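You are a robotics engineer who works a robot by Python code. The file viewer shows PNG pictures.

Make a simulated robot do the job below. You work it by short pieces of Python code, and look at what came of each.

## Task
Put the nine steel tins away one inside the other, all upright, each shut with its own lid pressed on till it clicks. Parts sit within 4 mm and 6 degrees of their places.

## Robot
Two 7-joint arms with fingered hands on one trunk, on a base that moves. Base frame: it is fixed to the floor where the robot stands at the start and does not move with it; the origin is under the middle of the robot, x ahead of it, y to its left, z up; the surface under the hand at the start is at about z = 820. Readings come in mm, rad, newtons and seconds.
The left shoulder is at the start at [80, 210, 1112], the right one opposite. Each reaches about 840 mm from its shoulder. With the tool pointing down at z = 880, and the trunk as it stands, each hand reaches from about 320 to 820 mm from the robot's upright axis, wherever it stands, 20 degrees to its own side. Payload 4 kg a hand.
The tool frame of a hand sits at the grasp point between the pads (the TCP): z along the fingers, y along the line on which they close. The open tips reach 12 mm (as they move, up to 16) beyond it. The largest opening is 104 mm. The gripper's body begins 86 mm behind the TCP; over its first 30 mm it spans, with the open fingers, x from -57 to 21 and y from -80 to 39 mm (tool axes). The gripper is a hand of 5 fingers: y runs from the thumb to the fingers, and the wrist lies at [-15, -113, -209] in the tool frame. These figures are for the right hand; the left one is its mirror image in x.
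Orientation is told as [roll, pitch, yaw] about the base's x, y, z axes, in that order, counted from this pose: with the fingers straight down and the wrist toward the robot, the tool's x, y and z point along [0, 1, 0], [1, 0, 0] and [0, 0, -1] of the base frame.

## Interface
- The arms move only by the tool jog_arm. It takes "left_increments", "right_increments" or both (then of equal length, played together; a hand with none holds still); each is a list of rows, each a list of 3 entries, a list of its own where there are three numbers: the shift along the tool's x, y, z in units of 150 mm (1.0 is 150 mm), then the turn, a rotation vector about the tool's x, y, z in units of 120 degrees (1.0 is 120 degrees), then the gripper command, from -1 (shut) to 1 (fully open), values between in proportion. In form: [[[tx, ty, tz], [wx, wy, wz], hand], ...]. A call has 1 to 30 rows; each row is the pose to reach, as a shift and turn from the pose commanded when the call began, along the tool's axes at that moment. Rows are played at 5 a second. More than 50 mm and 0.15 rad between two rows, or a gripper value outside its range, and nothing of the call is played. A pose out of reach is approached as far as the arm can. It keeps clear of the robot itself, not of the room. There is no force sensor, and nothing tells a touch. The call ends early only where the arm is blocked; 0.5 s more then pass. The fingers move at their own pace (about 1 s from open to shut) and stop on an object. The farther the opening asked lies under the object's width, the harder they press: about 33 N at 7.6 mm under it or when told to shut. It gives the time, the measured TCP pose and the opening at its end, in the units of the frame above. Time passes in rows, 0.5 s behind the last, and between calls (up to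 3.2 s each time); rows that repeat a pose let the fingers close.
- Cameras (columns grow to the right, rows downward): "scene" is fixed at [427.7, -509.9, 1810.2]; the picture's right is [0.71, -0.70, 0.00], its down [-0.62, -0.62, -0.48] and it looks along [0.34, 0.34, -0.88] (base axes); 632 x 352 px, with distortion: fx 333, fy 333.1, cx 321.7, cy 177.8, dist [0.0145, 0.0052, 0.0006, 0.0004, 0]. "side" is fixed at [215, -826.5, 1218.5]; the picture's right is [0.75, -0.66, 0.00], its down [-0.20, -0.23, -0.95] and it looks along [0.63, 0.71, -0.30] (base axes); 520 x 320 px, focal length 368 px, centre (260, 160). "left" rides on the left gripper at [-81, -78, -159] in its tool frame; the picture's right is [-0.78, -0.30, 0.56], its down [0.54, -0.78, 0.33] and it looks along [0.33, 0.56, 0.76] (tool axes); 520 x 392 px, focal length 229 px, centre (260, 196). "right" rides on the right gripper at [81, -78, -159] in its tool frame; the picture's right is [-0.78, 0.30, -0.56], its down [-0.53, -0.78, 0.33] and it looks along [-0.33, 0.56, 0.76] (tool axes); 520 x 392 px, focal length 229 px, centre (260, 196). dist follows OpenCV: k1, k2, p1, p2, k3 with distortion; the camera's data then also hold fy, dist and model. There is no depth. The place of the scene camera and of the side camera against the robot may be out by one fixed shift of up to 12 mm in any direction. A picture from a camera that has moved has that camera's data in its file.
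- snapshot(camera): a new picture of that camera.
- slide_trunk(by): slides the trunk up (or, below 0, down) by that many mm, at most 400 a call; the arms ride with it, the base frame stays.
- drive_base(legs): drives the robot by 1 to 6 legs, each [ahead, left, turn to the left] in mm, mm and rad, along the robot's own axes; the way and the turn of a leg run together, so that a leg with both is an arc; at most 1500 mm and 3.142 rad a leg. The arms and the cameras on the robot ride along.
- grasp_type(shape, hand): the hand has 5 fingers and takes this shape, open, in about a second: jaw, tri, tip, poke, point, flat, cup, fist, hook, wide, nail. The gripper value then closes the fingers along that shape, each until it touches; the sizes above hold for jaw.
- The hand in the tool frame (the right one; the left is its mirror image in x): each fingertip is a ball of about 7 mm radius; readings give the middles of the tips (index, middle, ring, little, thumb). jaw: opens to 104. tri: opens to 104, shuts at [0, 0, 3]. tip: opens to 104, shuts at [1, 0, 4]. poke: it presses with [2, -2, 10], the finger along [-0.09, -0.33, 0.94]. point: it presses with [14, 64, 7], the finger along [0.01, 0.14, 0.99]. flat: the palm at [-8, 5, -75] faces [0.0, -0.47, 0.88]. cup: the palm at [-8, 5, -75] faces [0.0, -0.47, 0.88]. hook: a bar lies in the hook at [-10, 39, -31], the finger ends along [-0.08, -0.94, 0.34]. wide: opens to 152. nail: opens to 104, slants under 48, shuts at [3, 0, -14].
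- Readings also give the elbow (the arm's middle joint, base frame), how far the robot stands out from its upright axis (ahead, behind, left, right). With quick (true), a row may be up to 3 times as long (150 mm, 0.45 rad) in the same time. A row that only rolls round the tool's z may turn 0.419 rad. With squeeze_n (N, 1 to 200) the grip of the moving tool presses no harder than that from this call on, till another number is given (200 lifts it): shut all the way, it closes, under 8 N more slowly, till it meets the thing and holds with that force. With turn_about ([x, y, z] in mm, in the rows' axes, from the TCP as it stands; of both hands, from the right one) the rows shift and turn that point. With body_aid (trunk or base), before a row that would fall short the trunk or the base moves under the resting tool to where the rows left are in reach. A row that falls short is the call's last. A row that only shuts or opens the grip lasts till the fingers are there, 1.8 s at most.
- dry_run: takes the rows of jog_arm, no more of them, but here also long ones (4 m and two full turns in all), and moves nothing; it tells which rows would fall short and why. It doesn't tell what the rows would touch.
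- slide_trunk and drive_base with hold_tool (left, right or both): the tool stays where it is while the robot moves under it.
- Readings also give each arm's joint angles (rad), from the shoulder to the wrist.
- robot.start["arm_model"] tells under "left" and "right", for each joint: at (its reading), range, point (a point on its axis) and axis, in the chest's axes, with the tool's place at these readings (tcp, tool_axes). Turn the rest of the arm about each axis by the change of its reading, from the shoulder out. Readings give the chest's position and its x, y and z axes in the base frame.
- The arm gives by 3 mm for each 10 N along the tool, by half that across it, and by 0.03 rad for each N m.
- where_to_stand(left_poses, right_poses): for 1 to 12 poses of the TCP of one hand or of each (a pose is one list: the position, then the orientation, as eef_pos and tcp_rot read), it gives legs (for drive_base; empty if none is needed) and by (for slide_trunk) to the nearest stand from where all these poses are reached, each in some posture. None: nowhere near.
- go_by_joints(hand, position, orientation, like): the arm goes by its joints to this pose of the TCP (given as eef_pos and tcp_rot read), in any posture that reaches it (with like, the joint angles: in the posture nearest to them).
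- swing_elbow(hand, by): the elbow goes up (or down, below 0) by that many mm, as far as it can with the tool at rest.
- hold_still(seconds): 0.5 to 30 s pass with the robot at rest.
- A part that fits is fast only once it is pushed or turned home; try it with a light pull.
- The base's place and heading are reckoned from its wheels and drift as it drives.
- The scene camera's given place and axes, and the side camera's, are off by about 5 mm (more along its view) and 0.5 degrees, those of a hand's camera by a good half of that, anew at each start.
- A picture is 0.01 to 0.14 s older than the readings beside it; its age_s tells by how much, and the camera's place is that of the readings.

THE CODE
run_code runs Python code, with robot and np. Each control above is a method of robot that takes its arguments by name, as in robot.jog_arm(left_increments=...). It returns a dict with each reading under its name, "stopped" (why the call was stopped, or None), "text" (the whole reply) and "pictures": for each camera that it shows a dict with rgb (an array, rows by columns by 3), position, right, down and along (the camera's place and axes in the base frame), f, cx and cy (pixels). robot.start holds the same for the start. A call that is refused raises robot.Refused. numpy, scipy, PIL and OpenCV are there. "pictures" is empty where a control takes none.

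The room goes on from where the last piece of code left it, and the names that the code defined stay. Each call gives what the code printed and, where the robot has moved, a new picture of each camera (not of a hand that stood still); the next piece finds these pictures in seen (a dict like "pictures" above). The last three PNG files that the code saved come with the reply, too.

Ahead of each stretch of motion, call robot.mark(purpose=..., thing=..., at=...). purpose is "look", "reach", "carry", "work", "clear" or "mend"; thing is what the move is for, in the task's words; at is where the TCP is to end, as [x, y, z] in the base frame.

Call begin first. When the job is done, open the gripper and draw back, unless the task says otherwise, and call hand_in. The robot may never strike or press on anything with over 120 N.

Request:
begin()

```text
The code runs in /workdir/runs/start0.
time_s: 0.0
left_eef_pos: [592.9, 157.4, 1206.1]
left_tcp_rot: [0.0, 0.003, 0.001]
left_width: 103.8
left_shape: jaw
left_fingertips: [[-6.3, 58.3, 3.3], [10.5, 59.4, 4.2], [27.9, 59.3, -0.4], [43.5, 56.9, -19.0], [0.1, -59.2, 1.9]]
left_joint angles: [-0.339, 1.749, 0.396, 1.04, -0.621, -2.012, -0.218]
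left_elbow: [359.8, 102.4, 1146.9]
right_eef_pos: [504.2, -313.6, 1198.4]
right_tcp_rot: [0.001, 0.002, 0.0]
right_width: 103.5
right_shape: jaw
right_fingertips: [[6.3, 58.4, 3.4], [-10.9, 58.4, 4.3], [-27.8, 59.4, -0.4], [-43.0, 57.3, -18.9], [-0.3, -59.0, 2.3]]
right_joint angles: [0.833, 1.756, -0.562, 1.361, 1.178, -2.011, 0.354]
right_elbow: [273.0, -441.1, 1150.5]
trunk travel left (down, up): [-487.0, 353.0]
robot x, y, heading: [-0.8, -0.2, -0.002]
stands out: [669.0, 270.0, 292.0, 511.0]
chest position: [2.0, -0.2, 1114.4]
chest axes: [[1.0, 0.0, -0.0018], [0.0, 1.0, 0.0007], [0.0018, -0.0007, 1.0]]
at 0 s; pictures: scene, right, left, side
```

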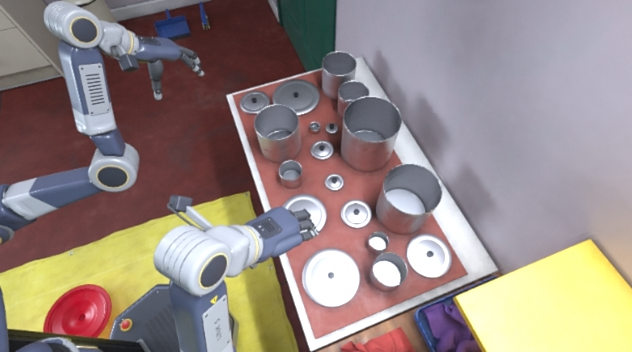

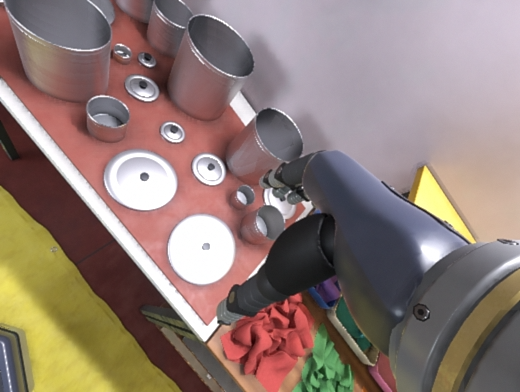

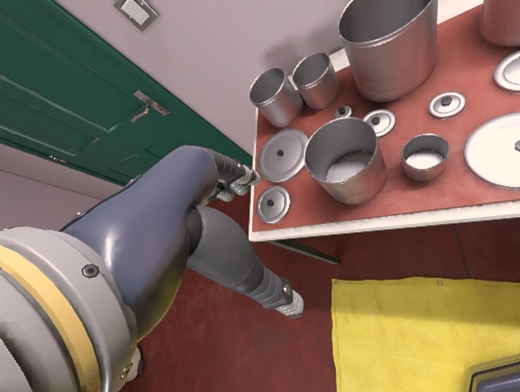

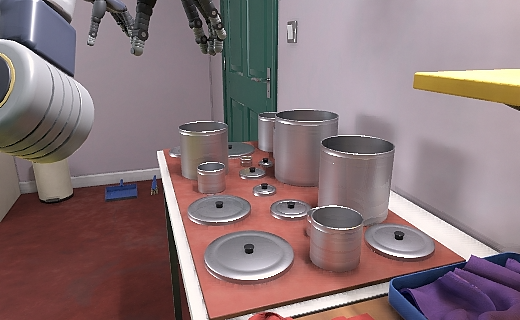

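```python
import numpy as np, cv2, json
from PIL import Image
S=robot.start
print(S.keys())
for k,p in S['pictures'].items():
    print(k,{a:(b if a!='rgb' else b.shape) for a,b in p.items()})
print(S['arm_model'])
def up(img,name,box=None,s=3):
    if box: img=img[box[1]:box[3],box[0]:box[2]]
    Image.fromarray(img).resize((img.shape[1]*s,img.shape[0]*s),Image.BICUBIC).save(name)
P0=S['pictures']
up(P0['scene']['rgb'],'a.png',(215,40,505,352),4)
up(P0['side']['rgb'],'b.png',(150,90,470,320),4)
up(P0['right']['rgb'],'c.png',(0,0,340,340),4)
```

```text
dict_keys(['stopped', 'text', 'time_s', 'left_eef_pos', 'left_tcp_rot', 'left_width', 'left_shape', 'left_fingertips', 'left_joint angles', 'left_elbow', 'right_eef_pos', 'right_tcp_rot', 'right_width', 'right_shape', 'right_fingertips', 'right_joint angles', 'right_elbow', 'trunk travel left (down, up)', 'robot x, y, heading', 'stands out', 'chest position', 'chest axes', 'pictures', 'arm_model'])
scene {'position': array([ 427.7, -509.9, 1810.2]), 'right': array([ 0.7105, -0.7037,  0.    ]), 'down': array([-0.6185, -0.6245, -0.4769]), 'along': array([ 0.3356,  0.3388, -0.879 ]), 'f': 333.0, 'cx': 321.7, 'cy': 177.8, 'fy': 333.1, 'dist': array([0.0145, 0.0052, 0.0006, 0.0004, 0.    ]), 'model': 'radial', 'age_s': 0.052, 'rgb': (352, 632, 3)}
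right {'position': array([ 425. , -231.7, 1357.6]), 'right': array([ 0.2975, -0.7773,  0.5543]), 'down': array([-0.777 , -0.5345, -0.3325]), 'along': array([ 0.5547, -0.3318, -0.763 ]), 'f': 228.9, 'cx': 260.0, 'cy': 196.0, 'age_s': 0.023, 'rgb': (392, 520, 3)}
left {'position': array([ 514.3,   77.6, 1366.5]), 'right': array([-0.2988, -0.7753, -0.5564]), 'down': array([-0.7774,  0.5359, -0.3292]), 'along': array([ 0.5534,  0.3342, -0.7629]), 'f': 228.9, 'cx': 260.0, 'cy': 196.0, 'age_s': 0.047, 'rgb': (392, 520, 3)}
side {'position': array([ 215. , -826.5, 1218.5]), 'right': array([ 0.7471, -0.6647,  0.    ]), 'down': array([-0.2027, -0.2279, -0.9524]), 'along': array([ 0.633 ,  0.7115, -0.305 ]), 'f': 368.4, 'cx': 260.0, 'cy': 160.0, 'age_s': 0.073, 'rgb': (320, 520, 3)}
{'left': {'at': [-0.33824, 1.74882, 0.39671, 1.04091, -0.62204, -2.01236, -0.21869], 'range': [[-1.8675, 1.8675], [-1.15192, 2.16421], [-2.56563, 2.56563], [0.03491, 2.56563], [-2.86234, 2.86234], [-2.00713, 2.00713], [-3.00197, 3.00197]], 'point': [[77.9, 210.8, 67.9], [78.0, 210.7, -2.1], [161.6, 181.4, 14.0], [357.0, 104.4, 33.4], [383.5, 133.2, 123.4], [474.4, 173.3, 301.5], [516.6, 173.3, 245.7]], 'axis': [[-0.0018, 0.0007, 1.0], [-0.3318, -0.9433, 0.0], [-0.9281, 0.3265, -0.1789], [-0.3712, -0.8472, 0.3801], [-0.4455, -0.1967, -0.8734], [0.173, -0.9761, 0.1316], [-0.6037, 0.0005, 0.7972]], 'slides': [False, False, False, False, False, False, False], 'tcp': [588.3, 158.2, 92.6], 'tool_axes': [[0.0, 1.0, -0.0006], [1.0, 0.0001, 0.0024], [0.0024, -0.0006, -1.0]]}, 'right': {'at': [0.83235, 1.75563, -0.56217, 1.36188, 1.17722, -2.01097, 0.35413], 'range': [[-1.8675, 1.8675], [-1.15192, 2.16421], [-2.56563, 2.56563], [0.03491, 2.56563], [-2.86234, 2.86234], [-2.00713, 2.00713], [-3.00197, 3.00197]], 'point':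 [[77.9, -209.2, 68.2], [78.0, -209.3, -1.8], [137.6, -274.7, 14.9], [270.7, -436.8, 37.2], [299.2, -390.5, 118.8], [384.6, -326.6, 292.7], [426.9, -326.5, 236.9]], 'axis': [[0.0018, -0.0007, -1.0], [-0.7395, -0.6732, -0.0009], [0.6614, -0.7268, 0.1854], [-0.6925, -0.4968, 0.5231], [0.419, 0.3133, 0.8522], [0.2768, -0.938, 0.2087], [0.6038, 0.0008, -0.7971]], 'slides': [False, False, False, False, False, False, False], 'tcp': [498.6, -311.4, 83.7], 'tool_axes': [[-0.0004, 1.0, 0.0007], [1.0, 0.0004, 0.0025], [0.0025, 0.0007, -1.0]]}}
at 0 s; pictures: a.png, b.png, c.png
```

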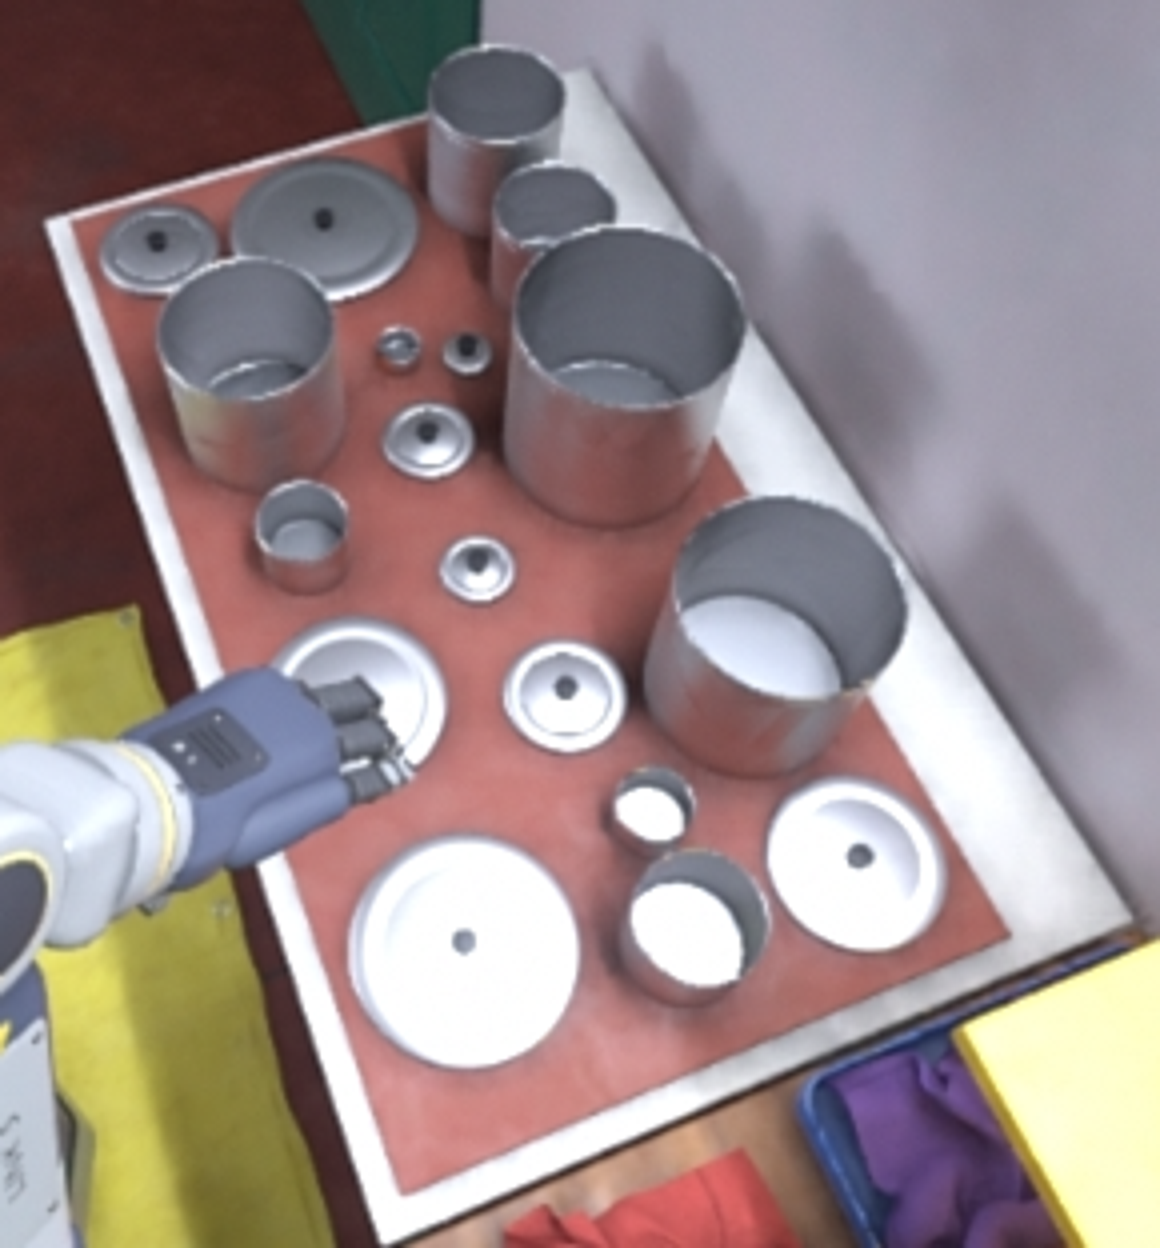

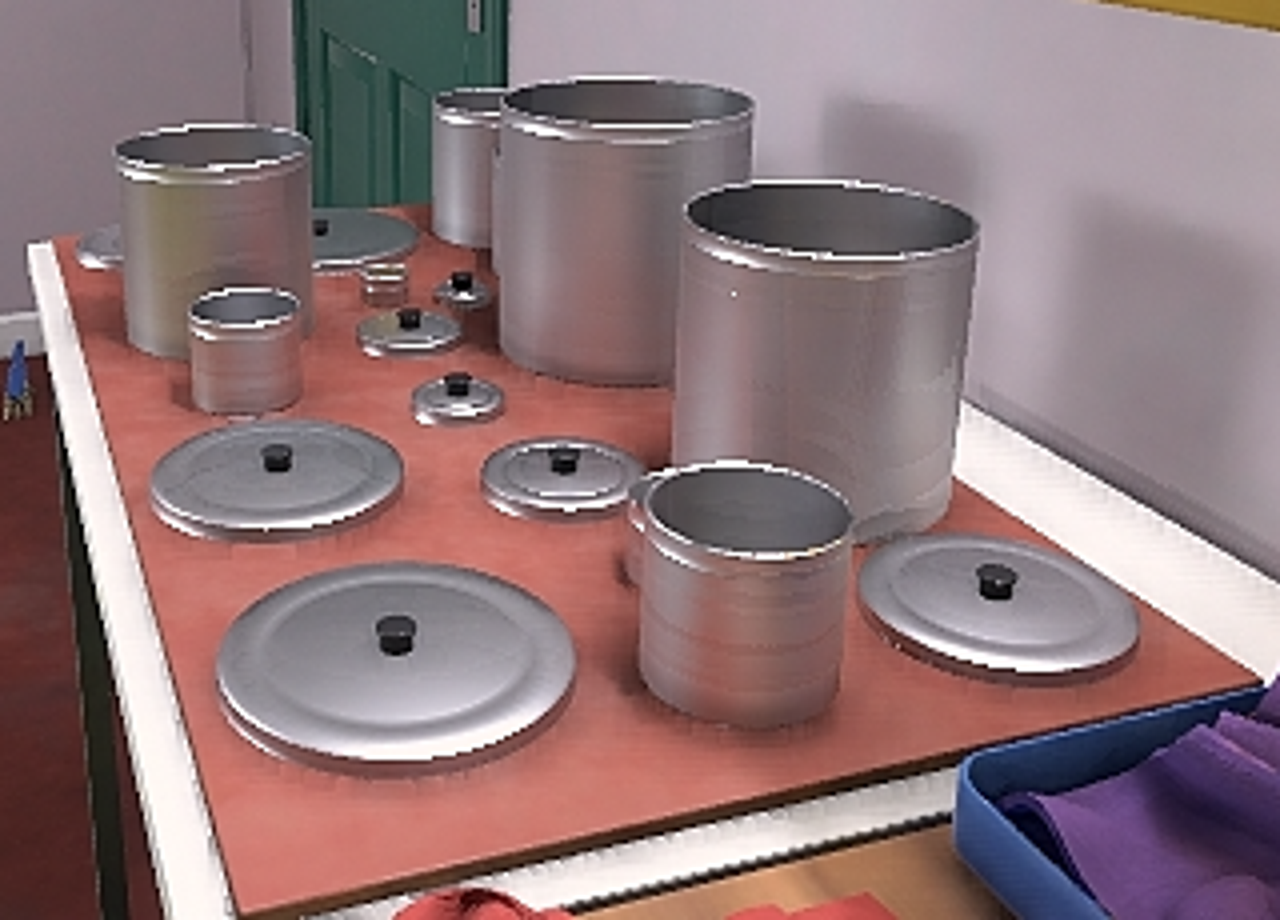

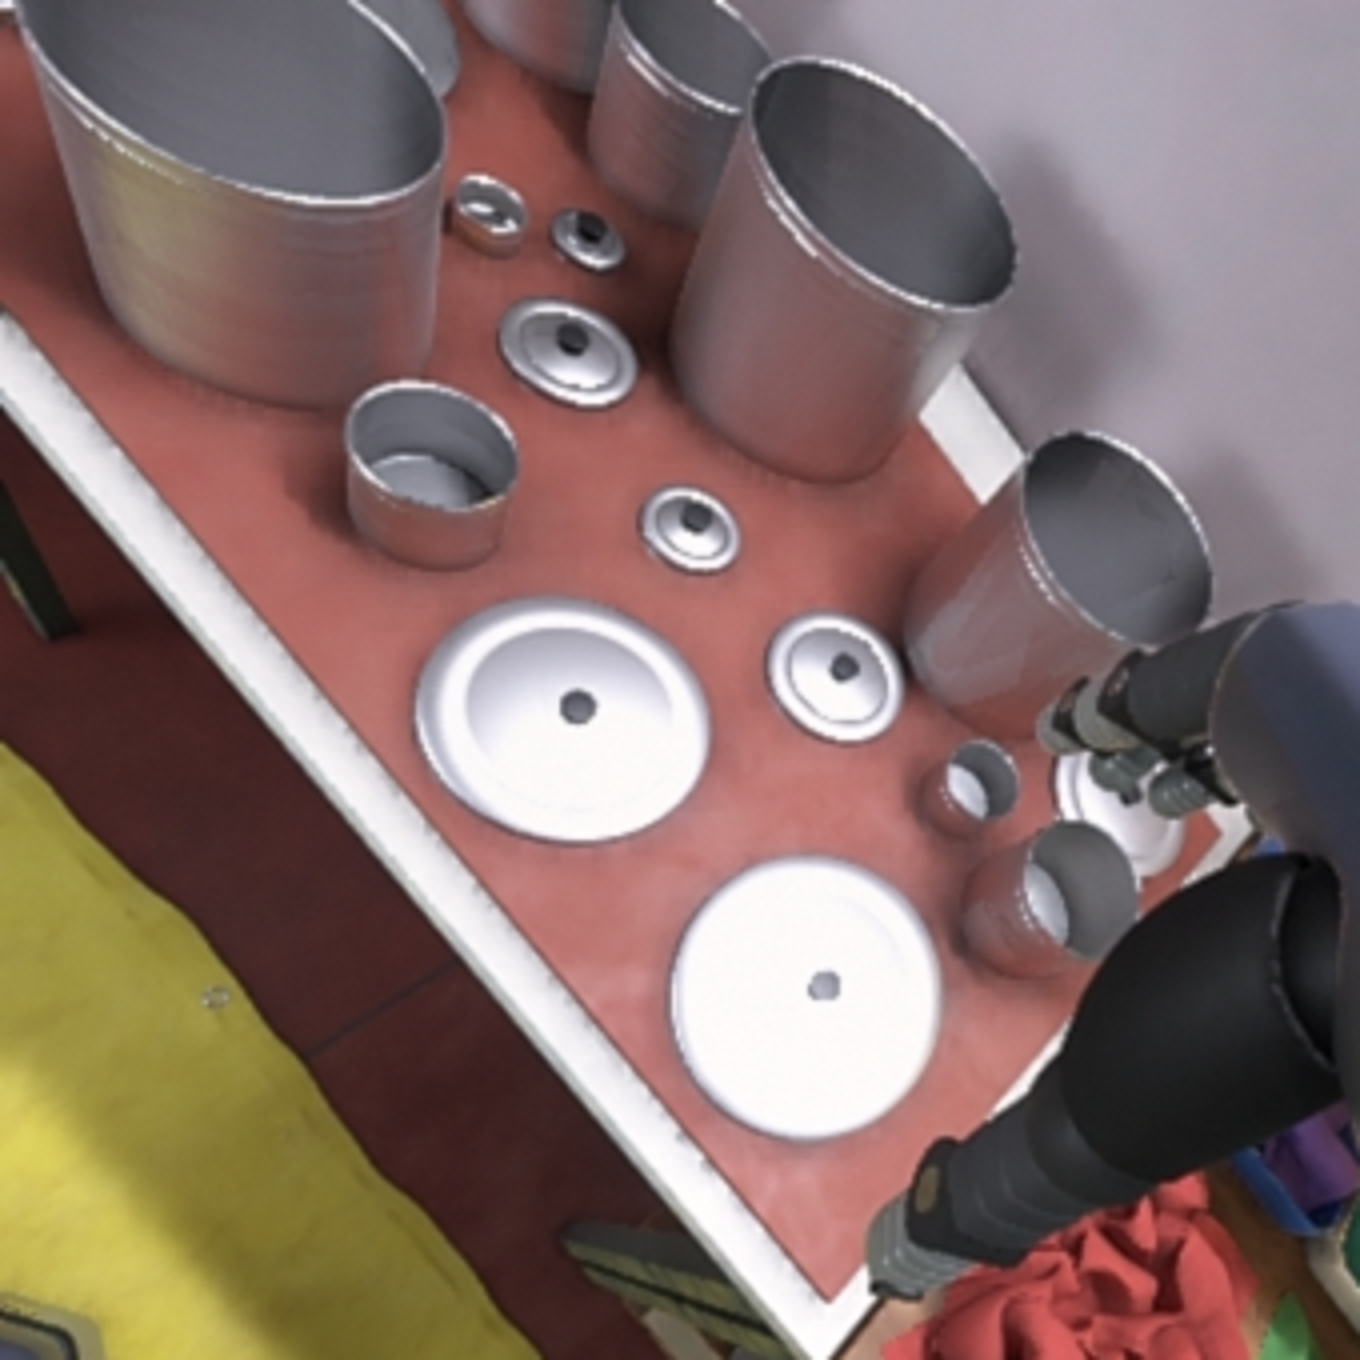

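```python
up(P0['left']['rgb'],'a.png',(230,0,520,260),5)
import copy
def snap(c): return robot.snapshot(camera=c)['pictures'][c]
A={}
for c in ['scene','side','left','right']:
    ims=[snap(c) for i in range(6)]
    A[c]=dict(ims[0]); A[c]['rgb']=np.mean([i['rgb'] for i in ims],0).round().astype(np.uint8)
    print(c,np.std([i['rgb'].astype(float) for i in ims],0).mean(), ims[0]['position'],ims[-1]['position'])
up(A['scene']['rgb'],'b.png',(215,40,420,200),7)
up(A['side']['rgb'],'c.png',(150,100,350,220),7)
```

```text
scene 0.6730119902609512 [ 427.7 -509.9 1810.2] [ 427.7 -509.9 1810.2]
side 0.6578077524768994 [ 215.  -826.5 1218.5] [ 215.  -826.5 1218.5]
left 4.61080392308195 [ 514.3   77.6 1366.5] [ 514.3   77.6 1366.5]
right 5.310477597578016 [ 425.  -231.7 1357.6] [ 425.  -231.7 1357.6]
at 0 s; pictures: a.png, b.png, c.png
```

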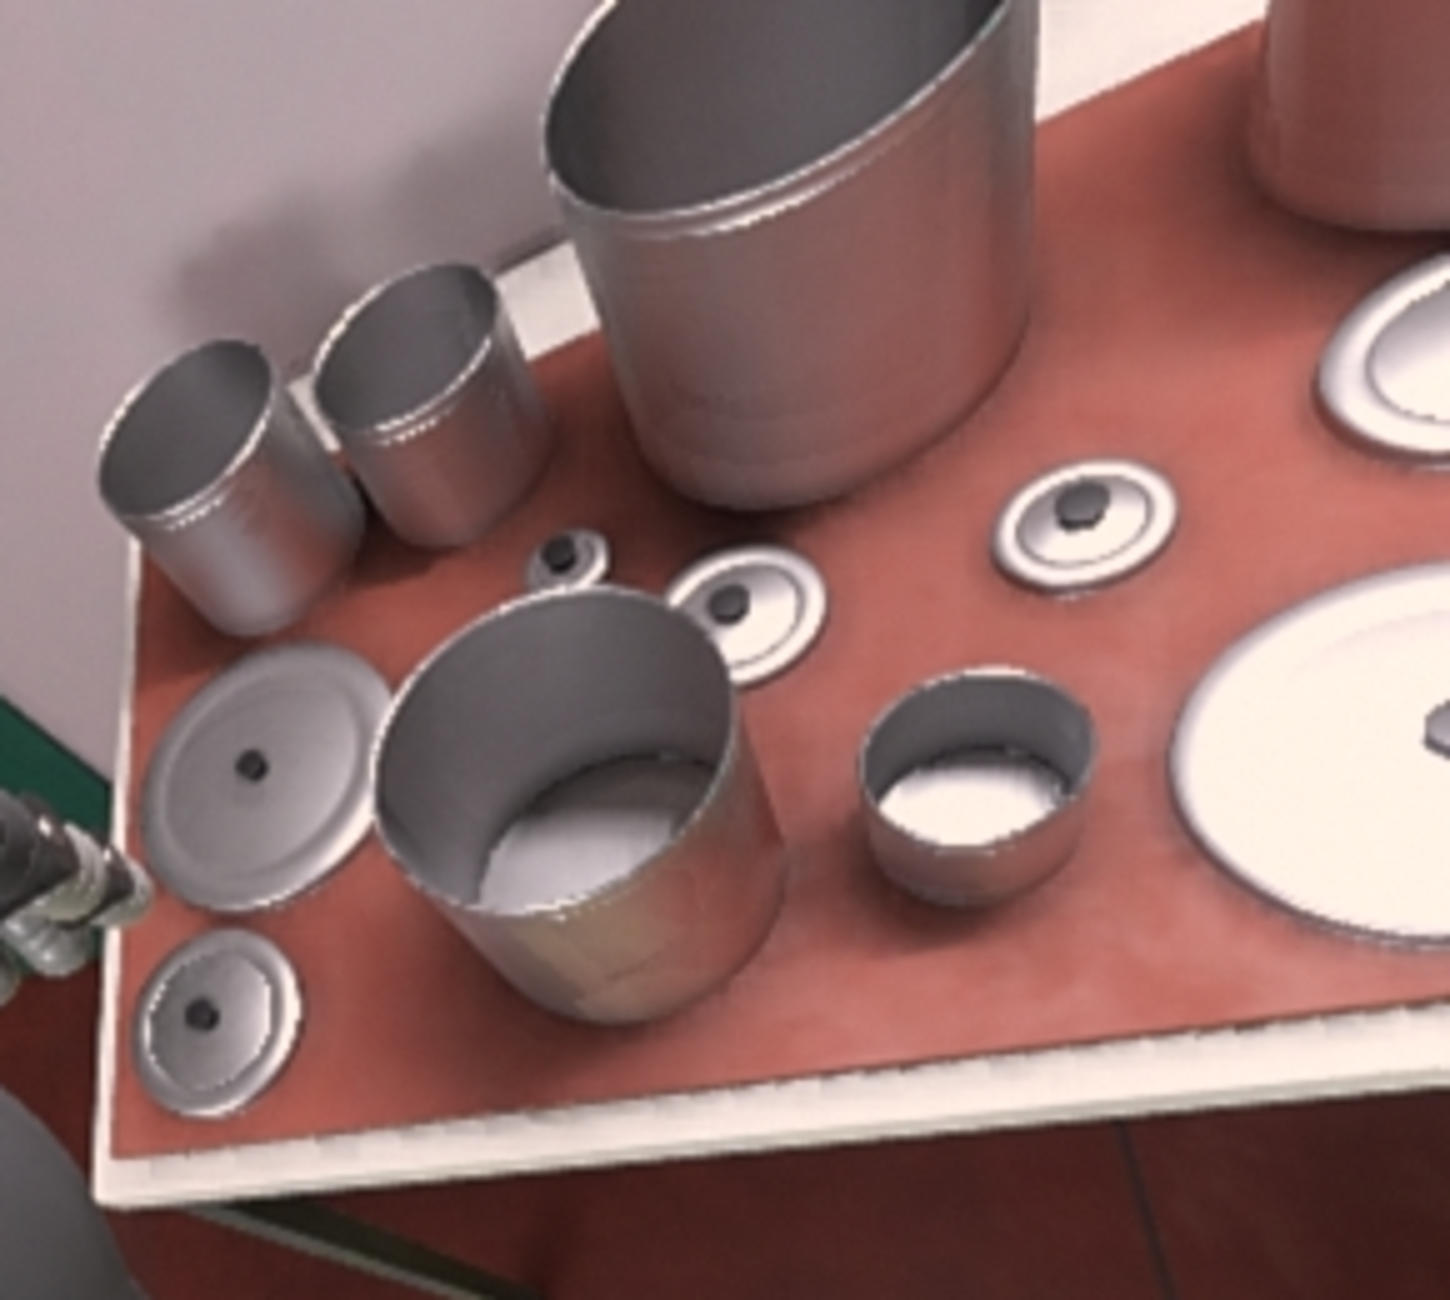

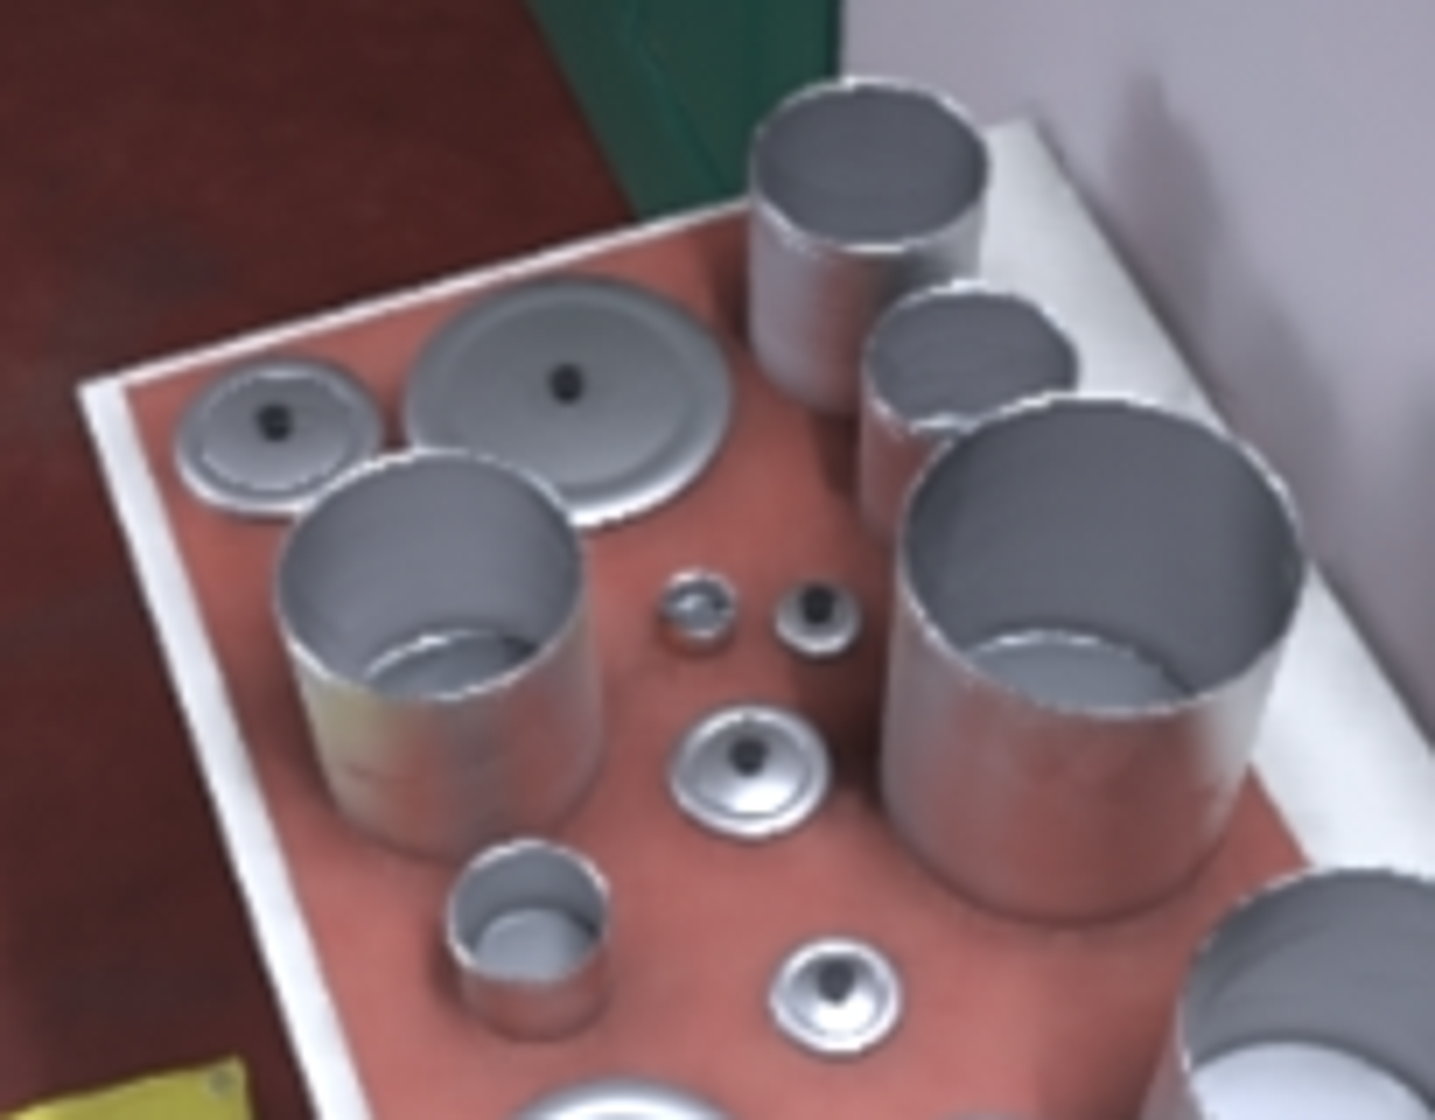

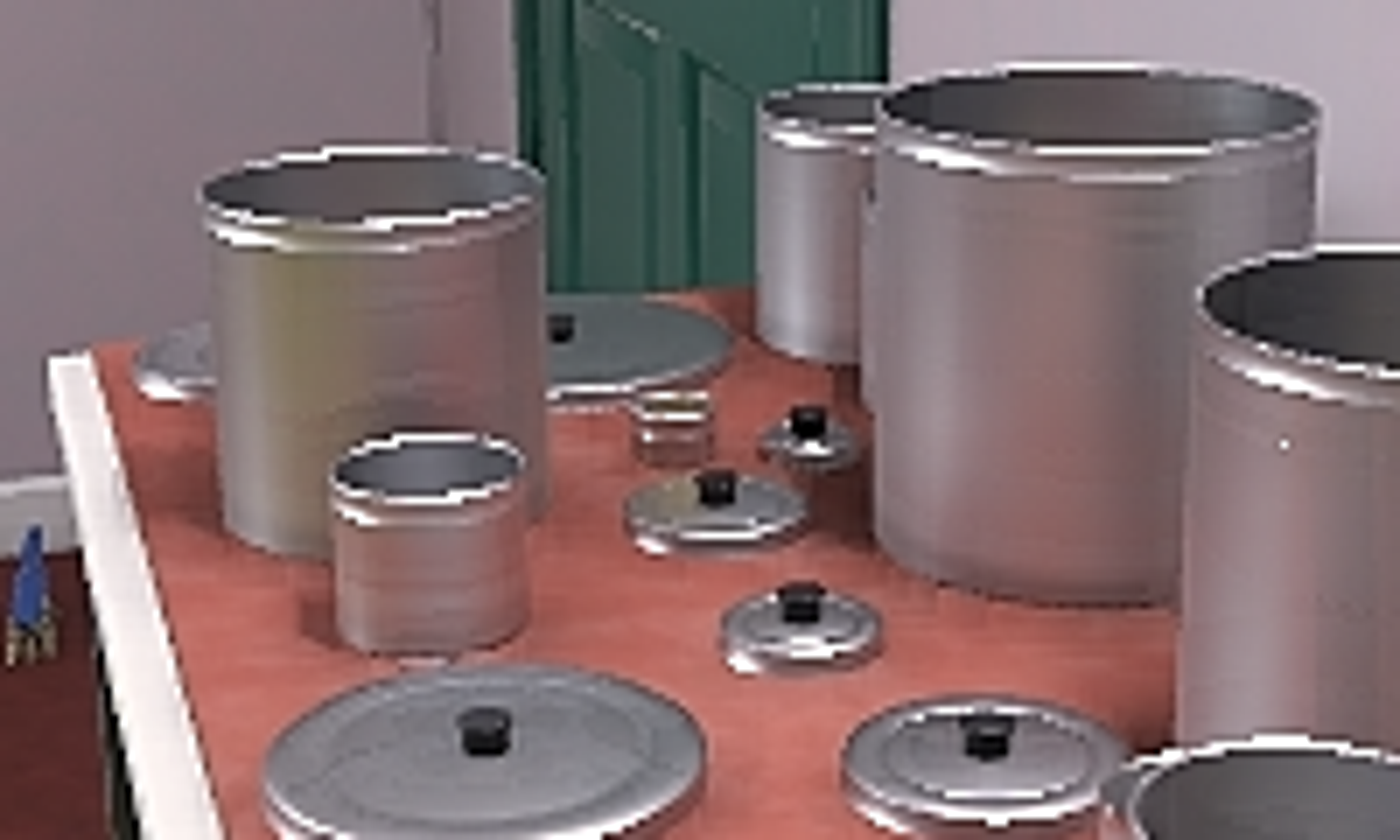

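```python
from scipy.optimize import least_squares
from scipy.spatial.transform import Rotation as Rot
def camR(c):
    R=np.array([c['right'],c['down'],c['along']],float)
    U,_,Vt=np.linalg.svd(R); return U@Vt
def proj(c,X):
    X=np.atleast_2d(X).astype(float); q=(X-c['position'])@camR(c).T
    x=q[:,0]/q[:,2]; y=q[:,1]/q[:,2]
    if 'dist' in c:
        k1,k2,p1,p2,k3=c['dist']; r2=x*x+y*y; d=1+k1*r2+k2*r2*r2+k3*r2**3
        x,y=x*d+2*p1*x*y+p2*(r2+2*x*x), y*d+p1*(r2+2*y*y)+2*p2*x*y
    return np.c_[c['f']*x+c['cx'],c.get('fy',c['f'])*y+c['cy']]
def ray(c,uv):
    uv=np.atleast_2d(uv).astype(float)
    x=(uv[:,0]-c['cx'])/c['f']; y=(uv[:,1]-c['cy'])/c.get('fy',c['f'])
    if 'dist' in c:
        k1,k2,p1,p2,k3=c['dist']; x0,y0=x.copy(),y.copy()
        for i in range(8):
            r2=x*x+y*y; d=1+k1*r2+k2*r2*r2+k3*r2**3
            x,y=(x0-2*p1*x*y-p2*(r2+2*x*x))/d,(y0-p1*(r2+2*y*y)-2*p2*x*y)/d
    return np.c_[x,y,np.ones_like(x)]@camR(c)
def onz(c,uv,z):
    d=ray(c,uv); t=(z-c['position'][2])/d[:,2]; return c['position']+d*t[:,None]
def tri(obs):
    M=np.zeros((3,3));b=np.zeros(3)
    for c,uv in obs:
        d=ray(c,uv)[0]; d/=np.linalg.norm(d); Q=np.eye(3)-np.outer(d,d); M+=Q; b+=Q@c['position']
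    X=np.linalg.solve(M,b)
    return X,[np.round(proj(c,X)[0]-uv,1) for c,uv in obs]
sc=lambda x,y:np.array([215+x/4,40+y/4]); sd=lambda x,y:np.array([150+x/4,90+y/4]); rt=lambda x,y:np.array([x/4,y/4]); lf=lambda x,y:np.array([230+x/5,y/5])
K={'La':dict(scene=sc(157,240),left=lf(202,1015)),
'Lb':dict(scene=sc(324,218),left=lf(252,766),side=sd(319,227)),
'L1':dict(scene=sc(468,345),left=lf(559,555),side=sd(462,281),right=rt(590,229)),
'L3':dict(scene=sc(428,431),left=lf(729,603),side=sd(409,319),right=rt(572,340)),
'L2':dict(scene=sc(477,560),left=lf(1082,504),side=sd(458,384),right=rt(697,516)),
'L4':dict(scene=sc(566,686),side=sd(564,461),right=rt(845,666)),
'Lc':dict(side=sd(277,459),right=rt(578,707)),
'Ld':dict(scene=sc(464,940),side=sd(396,636),right=rt(824,985)),
'Le':dict(scene=sc(860,855),side=sd(996,582))}
for k,o in K.items():
    X,r=tri([(A[c],uv) for c,uv in o.items()]); print(k,X.round(1),dict(zip(o,r)))
# table mat corners
for n,o in {'c1':dict(scene=sc(70,220),side=sd(52,238),left=lf(110,1158)),'c2':dict(scene=sc(402,1194),right=rt(830,1302)),'c3':dict(scene=sc(1012,936),side=sd(1262,683))}.items():
    X,r=tri([(A[c],uv) for c,uv in o.items()]); print(n,X.round(1),dict(zip(o,r)))
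```

```text
La [855.1 286.  837.1] {'scene': array([ 0.1, -0.3]), 'left': array([0.4, 0.3])}
Lb [971.4 184.5 860.3] {'scene': array([-1.5, -1. ]), 'left': array([ 0.7, -1.8]), 'side': array([0.1, 1.2])}
L1 [962.1 -10.8 856.6] {'scene': array([-2.3, -1.1]), 'left': array([ 0.5, -0.8]), 'side': array([-0.4,  2.1]), 'right': array([ 3.3, -0.4])}
L3 [872.5 -52.  857.6] {'scene': array([-2.1, -1.1]), 'left': array([ 0.8, -0.6]), 'side': array([-0.3,  1.9]), 'right': array([ 3.1, -0.4])}
L2 [ 813.7 -169.7  857.8] {'scene': array([-1.8, -1.3]), 'left': array([ 0.8, -0.9]), 'side': array([-0.4,  1.9]), 'right': array([ 2.5, -0.1])}
L4 [ 783.  -295.5  857.2] {'scene': array([-2. , -1.1]), 'side': array([0. , 1.6]), 'right': array([ 2.6, -0.1])}
Lc [ 659.1 -181.2  859.6] {'side': array([-1.4,  0.6]), 'right': array([ 1.5, -0.9])}
Ld [ 590.5 -374.8  857.3] {'scene': array([-2. , -1.4]), 'side': array([0.1, 1.8]), 'right': array([ 2.7, -0. ])}
Le [ 832.2 -537.2  866.8] {'scene': array([-1.1, -0.1]), 'side': array([ 1.7, -0.2])}
c1 [806.  364.4 845.2] {'scene': array([-1.7, -1.1]), 'side': array([0.4, 0.7]), 'left': array([ 1.2, -1.2])}
c2 [ 449.7 -463.   810.4] {'scene': array([-0.2,  0.3]), 'right': array([ 0.2, -0.4])}
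c3 [ 869.1 -646.8  848.5] {'scene': array([-1.4, -0.3]), 'side': array([ 2.3, -0.1])}
at 0 s; pictures: none, as the robot has not moved
```

```python
s7=lambda x,y:np.array([215+x/7,40+y/7]); d7=lambda x,y:np.array([150+x/7,100+y/7])
def L(f,*p): return np.array([f(*q) for q in p])
RIM={
'T9':dict(scene=L(s7,(903,548),(960,450),(1090,399),(1230,445),(1303,565),(1245,675),(1130,710),(980,668)),side=L(d7,(878,108),(980,74),(1100,66),(1240,80),(1320,115),(1240,143),(1100,150),(970,140)),right=L(rt,(752,110),(810,60),(930,110),(1015,250),(950,308),(820,230)),left=L(lf,(546,130),(560,185),(640,214),(800,175),(930,90),(590,30))),
'T8':dict(scene=L(sc,(674,585),(715,520),(785,496),(870,525),(907,605),(870,678),(800,699),(715,668)),side=L(sd,(685,213),(740,188),(820,183),(920,195),(979,230),(930,253),(840,258),(740,246)),right=L(rt,(1025,490),(1080,432),(1160,475),(1210,570),(1150,641),(1060,580))),
'T7':dict(scene=L(s7,(277,590),(330,487),(440,451),(540,485),(585,570),(540,660),(420,700),(320,668)),side=L(d7,(200,192),(270,162),(380,151),(490,158),(545,183),(480,210),(360,223),(250,214)),right=L(rt,(30,10),(130,130),(320,202),(410,185),(443,120),(400,40)),left=L(lf,(375,775),(440,655),(590,586),(700,620),(736,710),(670,850),(520,915),(420,875))),
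'T6':dict(scene=L(s7,(753,165),(790,102),(870,79),(950,103),(989,165),(950,225),(870,246),(790,225)),side=L(d7,(758,108),(800,92),(860,89),(800,124),(860,129)),left=L(lf,(99,470),(140,390),(235,340),(273,385),(230,470),(140,518))),
'T5':dict(scene=L(s7,(866,360),(900,305),(970,285),(1045,310),(1077,360),(895,415),(940,428)),left=L(lf,(314,380),(360,305),(450,263),(499,305),(460,385),(365,432)),right=L(rt,(618,10),(650,65),(730,110),(760,45))),
'T4':dict(scene=L(sc,(630,910),(650,868),(695,849),(750,870),(770,918),(750,968),(700,986),(650,960)),side=L(sd,(644,505),(680,472),(740,462),(815,478),(852,515),(820,546),(755,556),(680,540)),right=L(rt,(1025,870),(1070,820),(1120,845),(1140,900),(1050,940))),
'T3':dict(scene=L(s7,(448,915),(470,865),(530,843),(590,865),(609,910),(585,960),(525,980),(470,960)),side=L(d7,(332,470),(370,444),(435,437),(495,444),(526,463),(490,490),(420,499),(360,491)),right=L(rt,(346,430),(410,381),(490,410),(519,465),(455,510),(375,480)),left=L(lf,(861,770),(900,700),(995,668),(1070,690),(1096,745),(1050,815),(950,848),(885,825))),
'T2':dict(scene=L(sc,(612,805),(625,778),(652,767),(683,780),(695,808),(680,838),(652,847),(624,835)),right=L(rt,(945,770),(975,740),(1005,753),(1019,790),(990,821),(958,805)),side=L(sd,(629,500),(645,478))),
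'T1':dict(scene=L(s7,(662,603),(698,572),(735,603),(698,635)),side=L(d7,(634,403),(675,395),(712,402),(672,411)),right=L(rt,(455,195),(480,175),(515,190),(528,217),(500,233),(470,220)))}
BASE={'T9':dict(scene=L(s7,(910,850),(980,900),(1070,918),(1170,885)),side=L(d7,(890,560),(980,590),(1100,603)),right=L(rt,(690,410),(760,462),(840,481)),left=L(lf,(690,490),(780,510),(900,465),(990,385))),
'T8':dict(scene=L(sc,(660,725),(700,762),(750,775),(810,755)),side=L(sd,(880,538),(930,525))),
'T7':dict(scene=L(s7,(350,820),(430,853)),side=L(d7,(240,535),(310,556)),left=L(lf,(530,995),(610,1022),(720,975)),right=L(rt,(130,340),(220,390),(320,405))),
'T6':dict(side=L(d7,(780,348),(840,362)),left=L(lf,(215,625),(260,635),(320,605))),
'T5':dict(left=L(lf,(400,535),(450,545),(510,510))),
'T4':dict(side=L(sd,(660,700),(750,724),(820,708)),scene=L(sc,(640,985),(690,1003))),
'T3':dict(side=L(d7,(355,643),(430,654),(505,640)),left=L(lf,(910,890),(970,905),(1040,880)),right=L(rt,(380,548),(445,569)),scene=L(s7,(480,1020),(535,1038),(590,1015))),
'T1':dict(side=L(d7,(645,459),(675,463),(705,458)))}
LID={'La':dict(scene=L(s7,(176,440),(210,380),(280,358),(350,378),(383,430),(200,492)),left=L(lf,(136,1030),(165,960),(235,926),(285,950),(304,1005),(160,1098))),
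'Lb':dict(scene=L(s7,(405,405),(460,310),(570,274),(680,305),(733,395),(690,480)),left=L(lf,(143,830),(190,710),(300,643),(370,665),(165,890)),side=L(d7,(600,296),(690,310),(735,340))),
'L1':dict(scene=L(s7,(776,618),(860,618),(790,592),(845,592)),side=L(d7,(760,444),(858,442)),right=L(rt,(552,235),(575,208),(615,225),(625,255)),left=L(lf,(527,575),(545,540),(585,528),(610,555))),
'L3':dict(scene=L(s7,(671,770),(695,722),(750,704),(808,722),(830,768)),side=L(d7,(624,512),(660,484),(770,484),(811,510)),right=L(rt,(498,335),(550,297),(610,318),(638,368)),left=L(lf,(700,562),(765,544),(812,565),(829,605))),
'L2':dict(scene=L(s7,(770,995),(790,952),(835,936),(885,955),(903,995)),side=L(d7,(721,630),(750,601),(855,601),(883,628)),right=L(rt,(639,520),(680,485),(725,500),(742,540)),left=L(lf,(992,545),(1030,483),(1110,458),(1160,472),(1179,510))),
'L4':dict(scene=L(sc,(502,695),(522,655),(565,640),(610,656),(628,697),(565,754)),side=L(sd,(481,478),(510,447),(565,437),(620,447)),right=L(rt,(766,665),(790,622),(830,614),(885,640),(906,690),(850,743))),
'Lc':dict(scene=L(sc,(300,635),(355,617),(420,645),(448,705)),side=L(sd,(150,487),(190,438),(280,418),(370,436),(404,476)),right=L(rt,(415,715),(450,632),(550,597),(660,635),(712,735),(580,843)),left=L(lf,(1170,765),(1250,630),(1400,565))),
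'Ld':dict(scene=L(sc,(348,950),(385,865),(465,835),(548,868),(581,950),(545,1035),(465,1068)),side=L(sd,(217,670),(270,592),(400,561),(520,586),(577,660)),right=L(rt,(670,995),(710,895),(805,855),(905,895),(942,1000),(900,1103),(810,1139))),
'Le':dict(scene=L(sc,(766,860),(790,803),(852,777),(920,803),(946,870),(920,932),(865,953),(795,925)),side=L(sd,(859,590),(900,543),(980,533),(1090,565),(1140,627)))}
def circ(x,y,z,r,n=360):
    t=np.linspace(0,2*np.pi,n,endpoint=False); return np.c_[x+r*np.cos(t),y+r*np.sin(t),np.full(n,z)]
def cres(c,uv,x,y,z,r):
    # signed pixel distance of points from projected circle
    P=onz(c,uv,z); d=P[:,:2]-[x,y]; a=np.arctan2(d[:,1],d[:,0])
    for i in range(4):
        f=lambda a:proj(c,np.c_[x+r*np.cos(a),y+r*np.sin(a),np.full(len(a),z)])
        p=f(a); t=(f(a+1e-3)-p)/1e-3; a=a+np.clip(((uv-p)*t).sum(1)/(t*t).sum(1),-.3,.3)
    p=f(a); t=f(a+1e-3)-p; t/=np.linalg.norm(t,axis=1)[:,None]
    return (uv-p)[:,0]*t[:,1]-(uv-p)[:,1]*t[:,0]
def adj(c,dp,dr):
    d=dict(c); R=camR(c)@Rot.from_rotvec(dr).as_matrix().T
    d['position']=c['position']+dp; d['right'],d['down'],d['along']=R; return d
cams=['scene','side','left','right']
TN=list(RIM); LN=list(LID)
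x0=[np.zeros(27),[830,10,24]]
for k in TN:
    h={'T9':200,'T8':180,'T7':160,'T6':135,'T5':115,'T4':95,'T3':70,'T2':50,'T1':25}[k]
    P=onz(A['scene'],RIM[k]['scene'],830+h); m=P.mean(0); x0.append([m[0],m[1],h,np.linalg.norm(P-m,axis=1).mean()])
for k in LN:
    m=onz(A['scene'],K[k]['scene'],855)[0] if 'scene' in K[k] else np.array([659,-181,0])
    P=onz(A['scene'],LID[k]['scene'],840); x0.append([m[0],m[1],0,np.linalg.norm(P[:,:2]-m[:2],axis=1).mean()])
x0=np.concatenate(x0)
def unpack(x):
    C={c:adj(A[c],x[6*i:6*i+3]+(x[24:27] if i<2 else 0),x[6*i+3:6*i+6]) for i,c in enumerate(cams)}
    T={k:x[30+4*i:34+4*i] for i,k in enumerate(TN)}; Ld={k:x[66+4*i:70+4*i] for i,k in enumerate(LN)}
    return C,x[27],x[28],x[29],T,Ld
def res(x):
    C,z0,he,hk,T,Ld=unpack(x); r=[]
    for i in range(4):
        s=1 if i<2 else .6
        r+= [x[6*i:6*i+3]/(4*s),x[6*i+3:6*i+6]/(0.007*s)]
    r.append(x[24:27]/6)
    for k in TN:
        t=T[k]
        for c,uv in RIM[k].items(): r.append(cres(C[c],uv,t[0],t[1],z0+t[2],t[3])/.5)
        for c,uv in BASE.get(k,{}).items(): r.append(cres(C[c],uv,t[0],t[1],z0,t[3])/.8)
    for k in LN:
        t=Ld[k]; r.append([t[2]/1.0])
        for c,uv in LID[k].items(): r.append(cres(C[c],uv,t[0],t[1],z0+he,t[3])/.6)
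        for c,uv in K[k].items(): r.append((proj(C[c],[t[0],t[1],z0+hk+t[2]])[0]-uv)/.4)
    return np.concatenate(r)
sol=least_squares(res,x0,loss='soft_l1',x_scale='jac',max_nfev=40)
C,z0,he,hk,T,LD=unpack(sol.x)
np.set_printoptions(suppress=True,precision=3,linewidth=160)
print(np.std(sol.fun),z0,he,hk); print(sol.x[:24].reshape(4,6),sol.x[24:27])
for k in TN: print(k,T[k].round(1))
for k in LN: print(k,LD[k].round(1))
```

```text
0.831067659450355 839.1720733684049 4.88155253376139 13.79174806998642
[[-0.304  0.677  0.268  0.007  0.002  0.003]
 [ 1.099  0.19  -2.819  0.001  0.004  0.002]
 [-1.001  0.235  2.291  0.001  0.003 -0.   ]
 [ 0.677 -0.557 -1.001 -0.003 -0.002 -0.004]] [ 1.775  2.038 -7.102]
T9 [ 977.8 -158.7  175.5   84.7]
T8 [ 888.9 -385.5  155.5   76.6]
T7 [782.9  59.7 137.5  68.6]
T6 [1121.3  114.2  117.7   59.7]
T5 [1074.3   -2.9   96.7   52.1]
T4 [ 700.5 -478.8   79.3   44.5]
T3 [722.4 -62.1  59.7  36. ]
T2 [ 750.4 -404.9   39.7   28.7]
T1 [916.   29.6  20.8  19.7]
La [843.3 278.9   0.6  55.5]
Lb [971.8 190.1   0.1  88.7]
L1 [961.7  -9.5  -0.3  22.6]
L3 [872.4 -50.8   0.1  39.3]
L2 [ 812.7 -169.1    0.9   30.8]
L4 [ 780.6 -294.8   -0.1   48.2]
Lc [ 660.  -183.    -0.3   73. ]
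Ld [ 589.9 -373.3   -0.7   81.3]
Le [ 834.9 -529.8   -0.2   64.2]
at 0 s; pictures: none, as the robot has not moved
```

```python
def view(c,name,box=None,s=4,curves=(),pts=(),gamma=1.0):
    img=c['rgb']; 
    if box is None: box=(0,0,img.shape[1],img.shape[0])
    box=(max(0,int(box[0])),max(0,int(box[1])),min(img.shape[1],int(box[2])),min(img.shape[0],int(box[3])))
    im=img[box[1]:box[3],box[0]:box[2]]
    if gamma!=1: im=(255*(im/255.)**gamma).astype(np.uint8)
    im=np.array(Image.fromarray(im).resize((im.shape[1]*s,im.shape[0]*s),Image.BICUBIC))
    cols=[(0,255,0),(0,200,255),(255,255,0),(255,0,255)]
    for cu in curves:
        col=cols[0]
        if isinstance(cu,tuple): cu,ci=cu; col=cols[ci]
        if (((cu-c['position'])@camR(c)[2])<10).any(): continue
        p=(proj(c,cu)-box[:2])*s-.5
        for q in p:
            if 0<=q[0]<im.shape[1]-1 and 0<=q[1]<im.shape[0]-1: im[int(round(q[1])):int(round(q[1]))+2,int(round(q[0])):int(round(q[0]))+2]=col
    for X in pts:
        q=(proj(c,X)[0]-box[:2])*s-.5; cv2.drawMarker(im,(int(round(q[0])),int(round(q[1]))),(255,0,255),cv2.MARKER_CROSS,10,1)
    if name: Image.fromarray(im).save(name)
    return im
cur=[]
for k,t in T.items(): cur+=[circ(t[0],t[1],z0+t[2],t[3],80),(circ(t[0],t[1],z0,t[3],80),1)]
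for k,t in LD.items(): cur+=[(circ(t[0],t[1],z0+he,t[3],60),2)]
view(C['side'],'a.png',(150,90,470,320),5,cur)
view(C['side'],'b.png',(195,220,305,290),12)
view(C['side'],'c.png',(225,145,315,225),14)
```

```text
at 0 s; pictures: a.png, b.png, c.png
```

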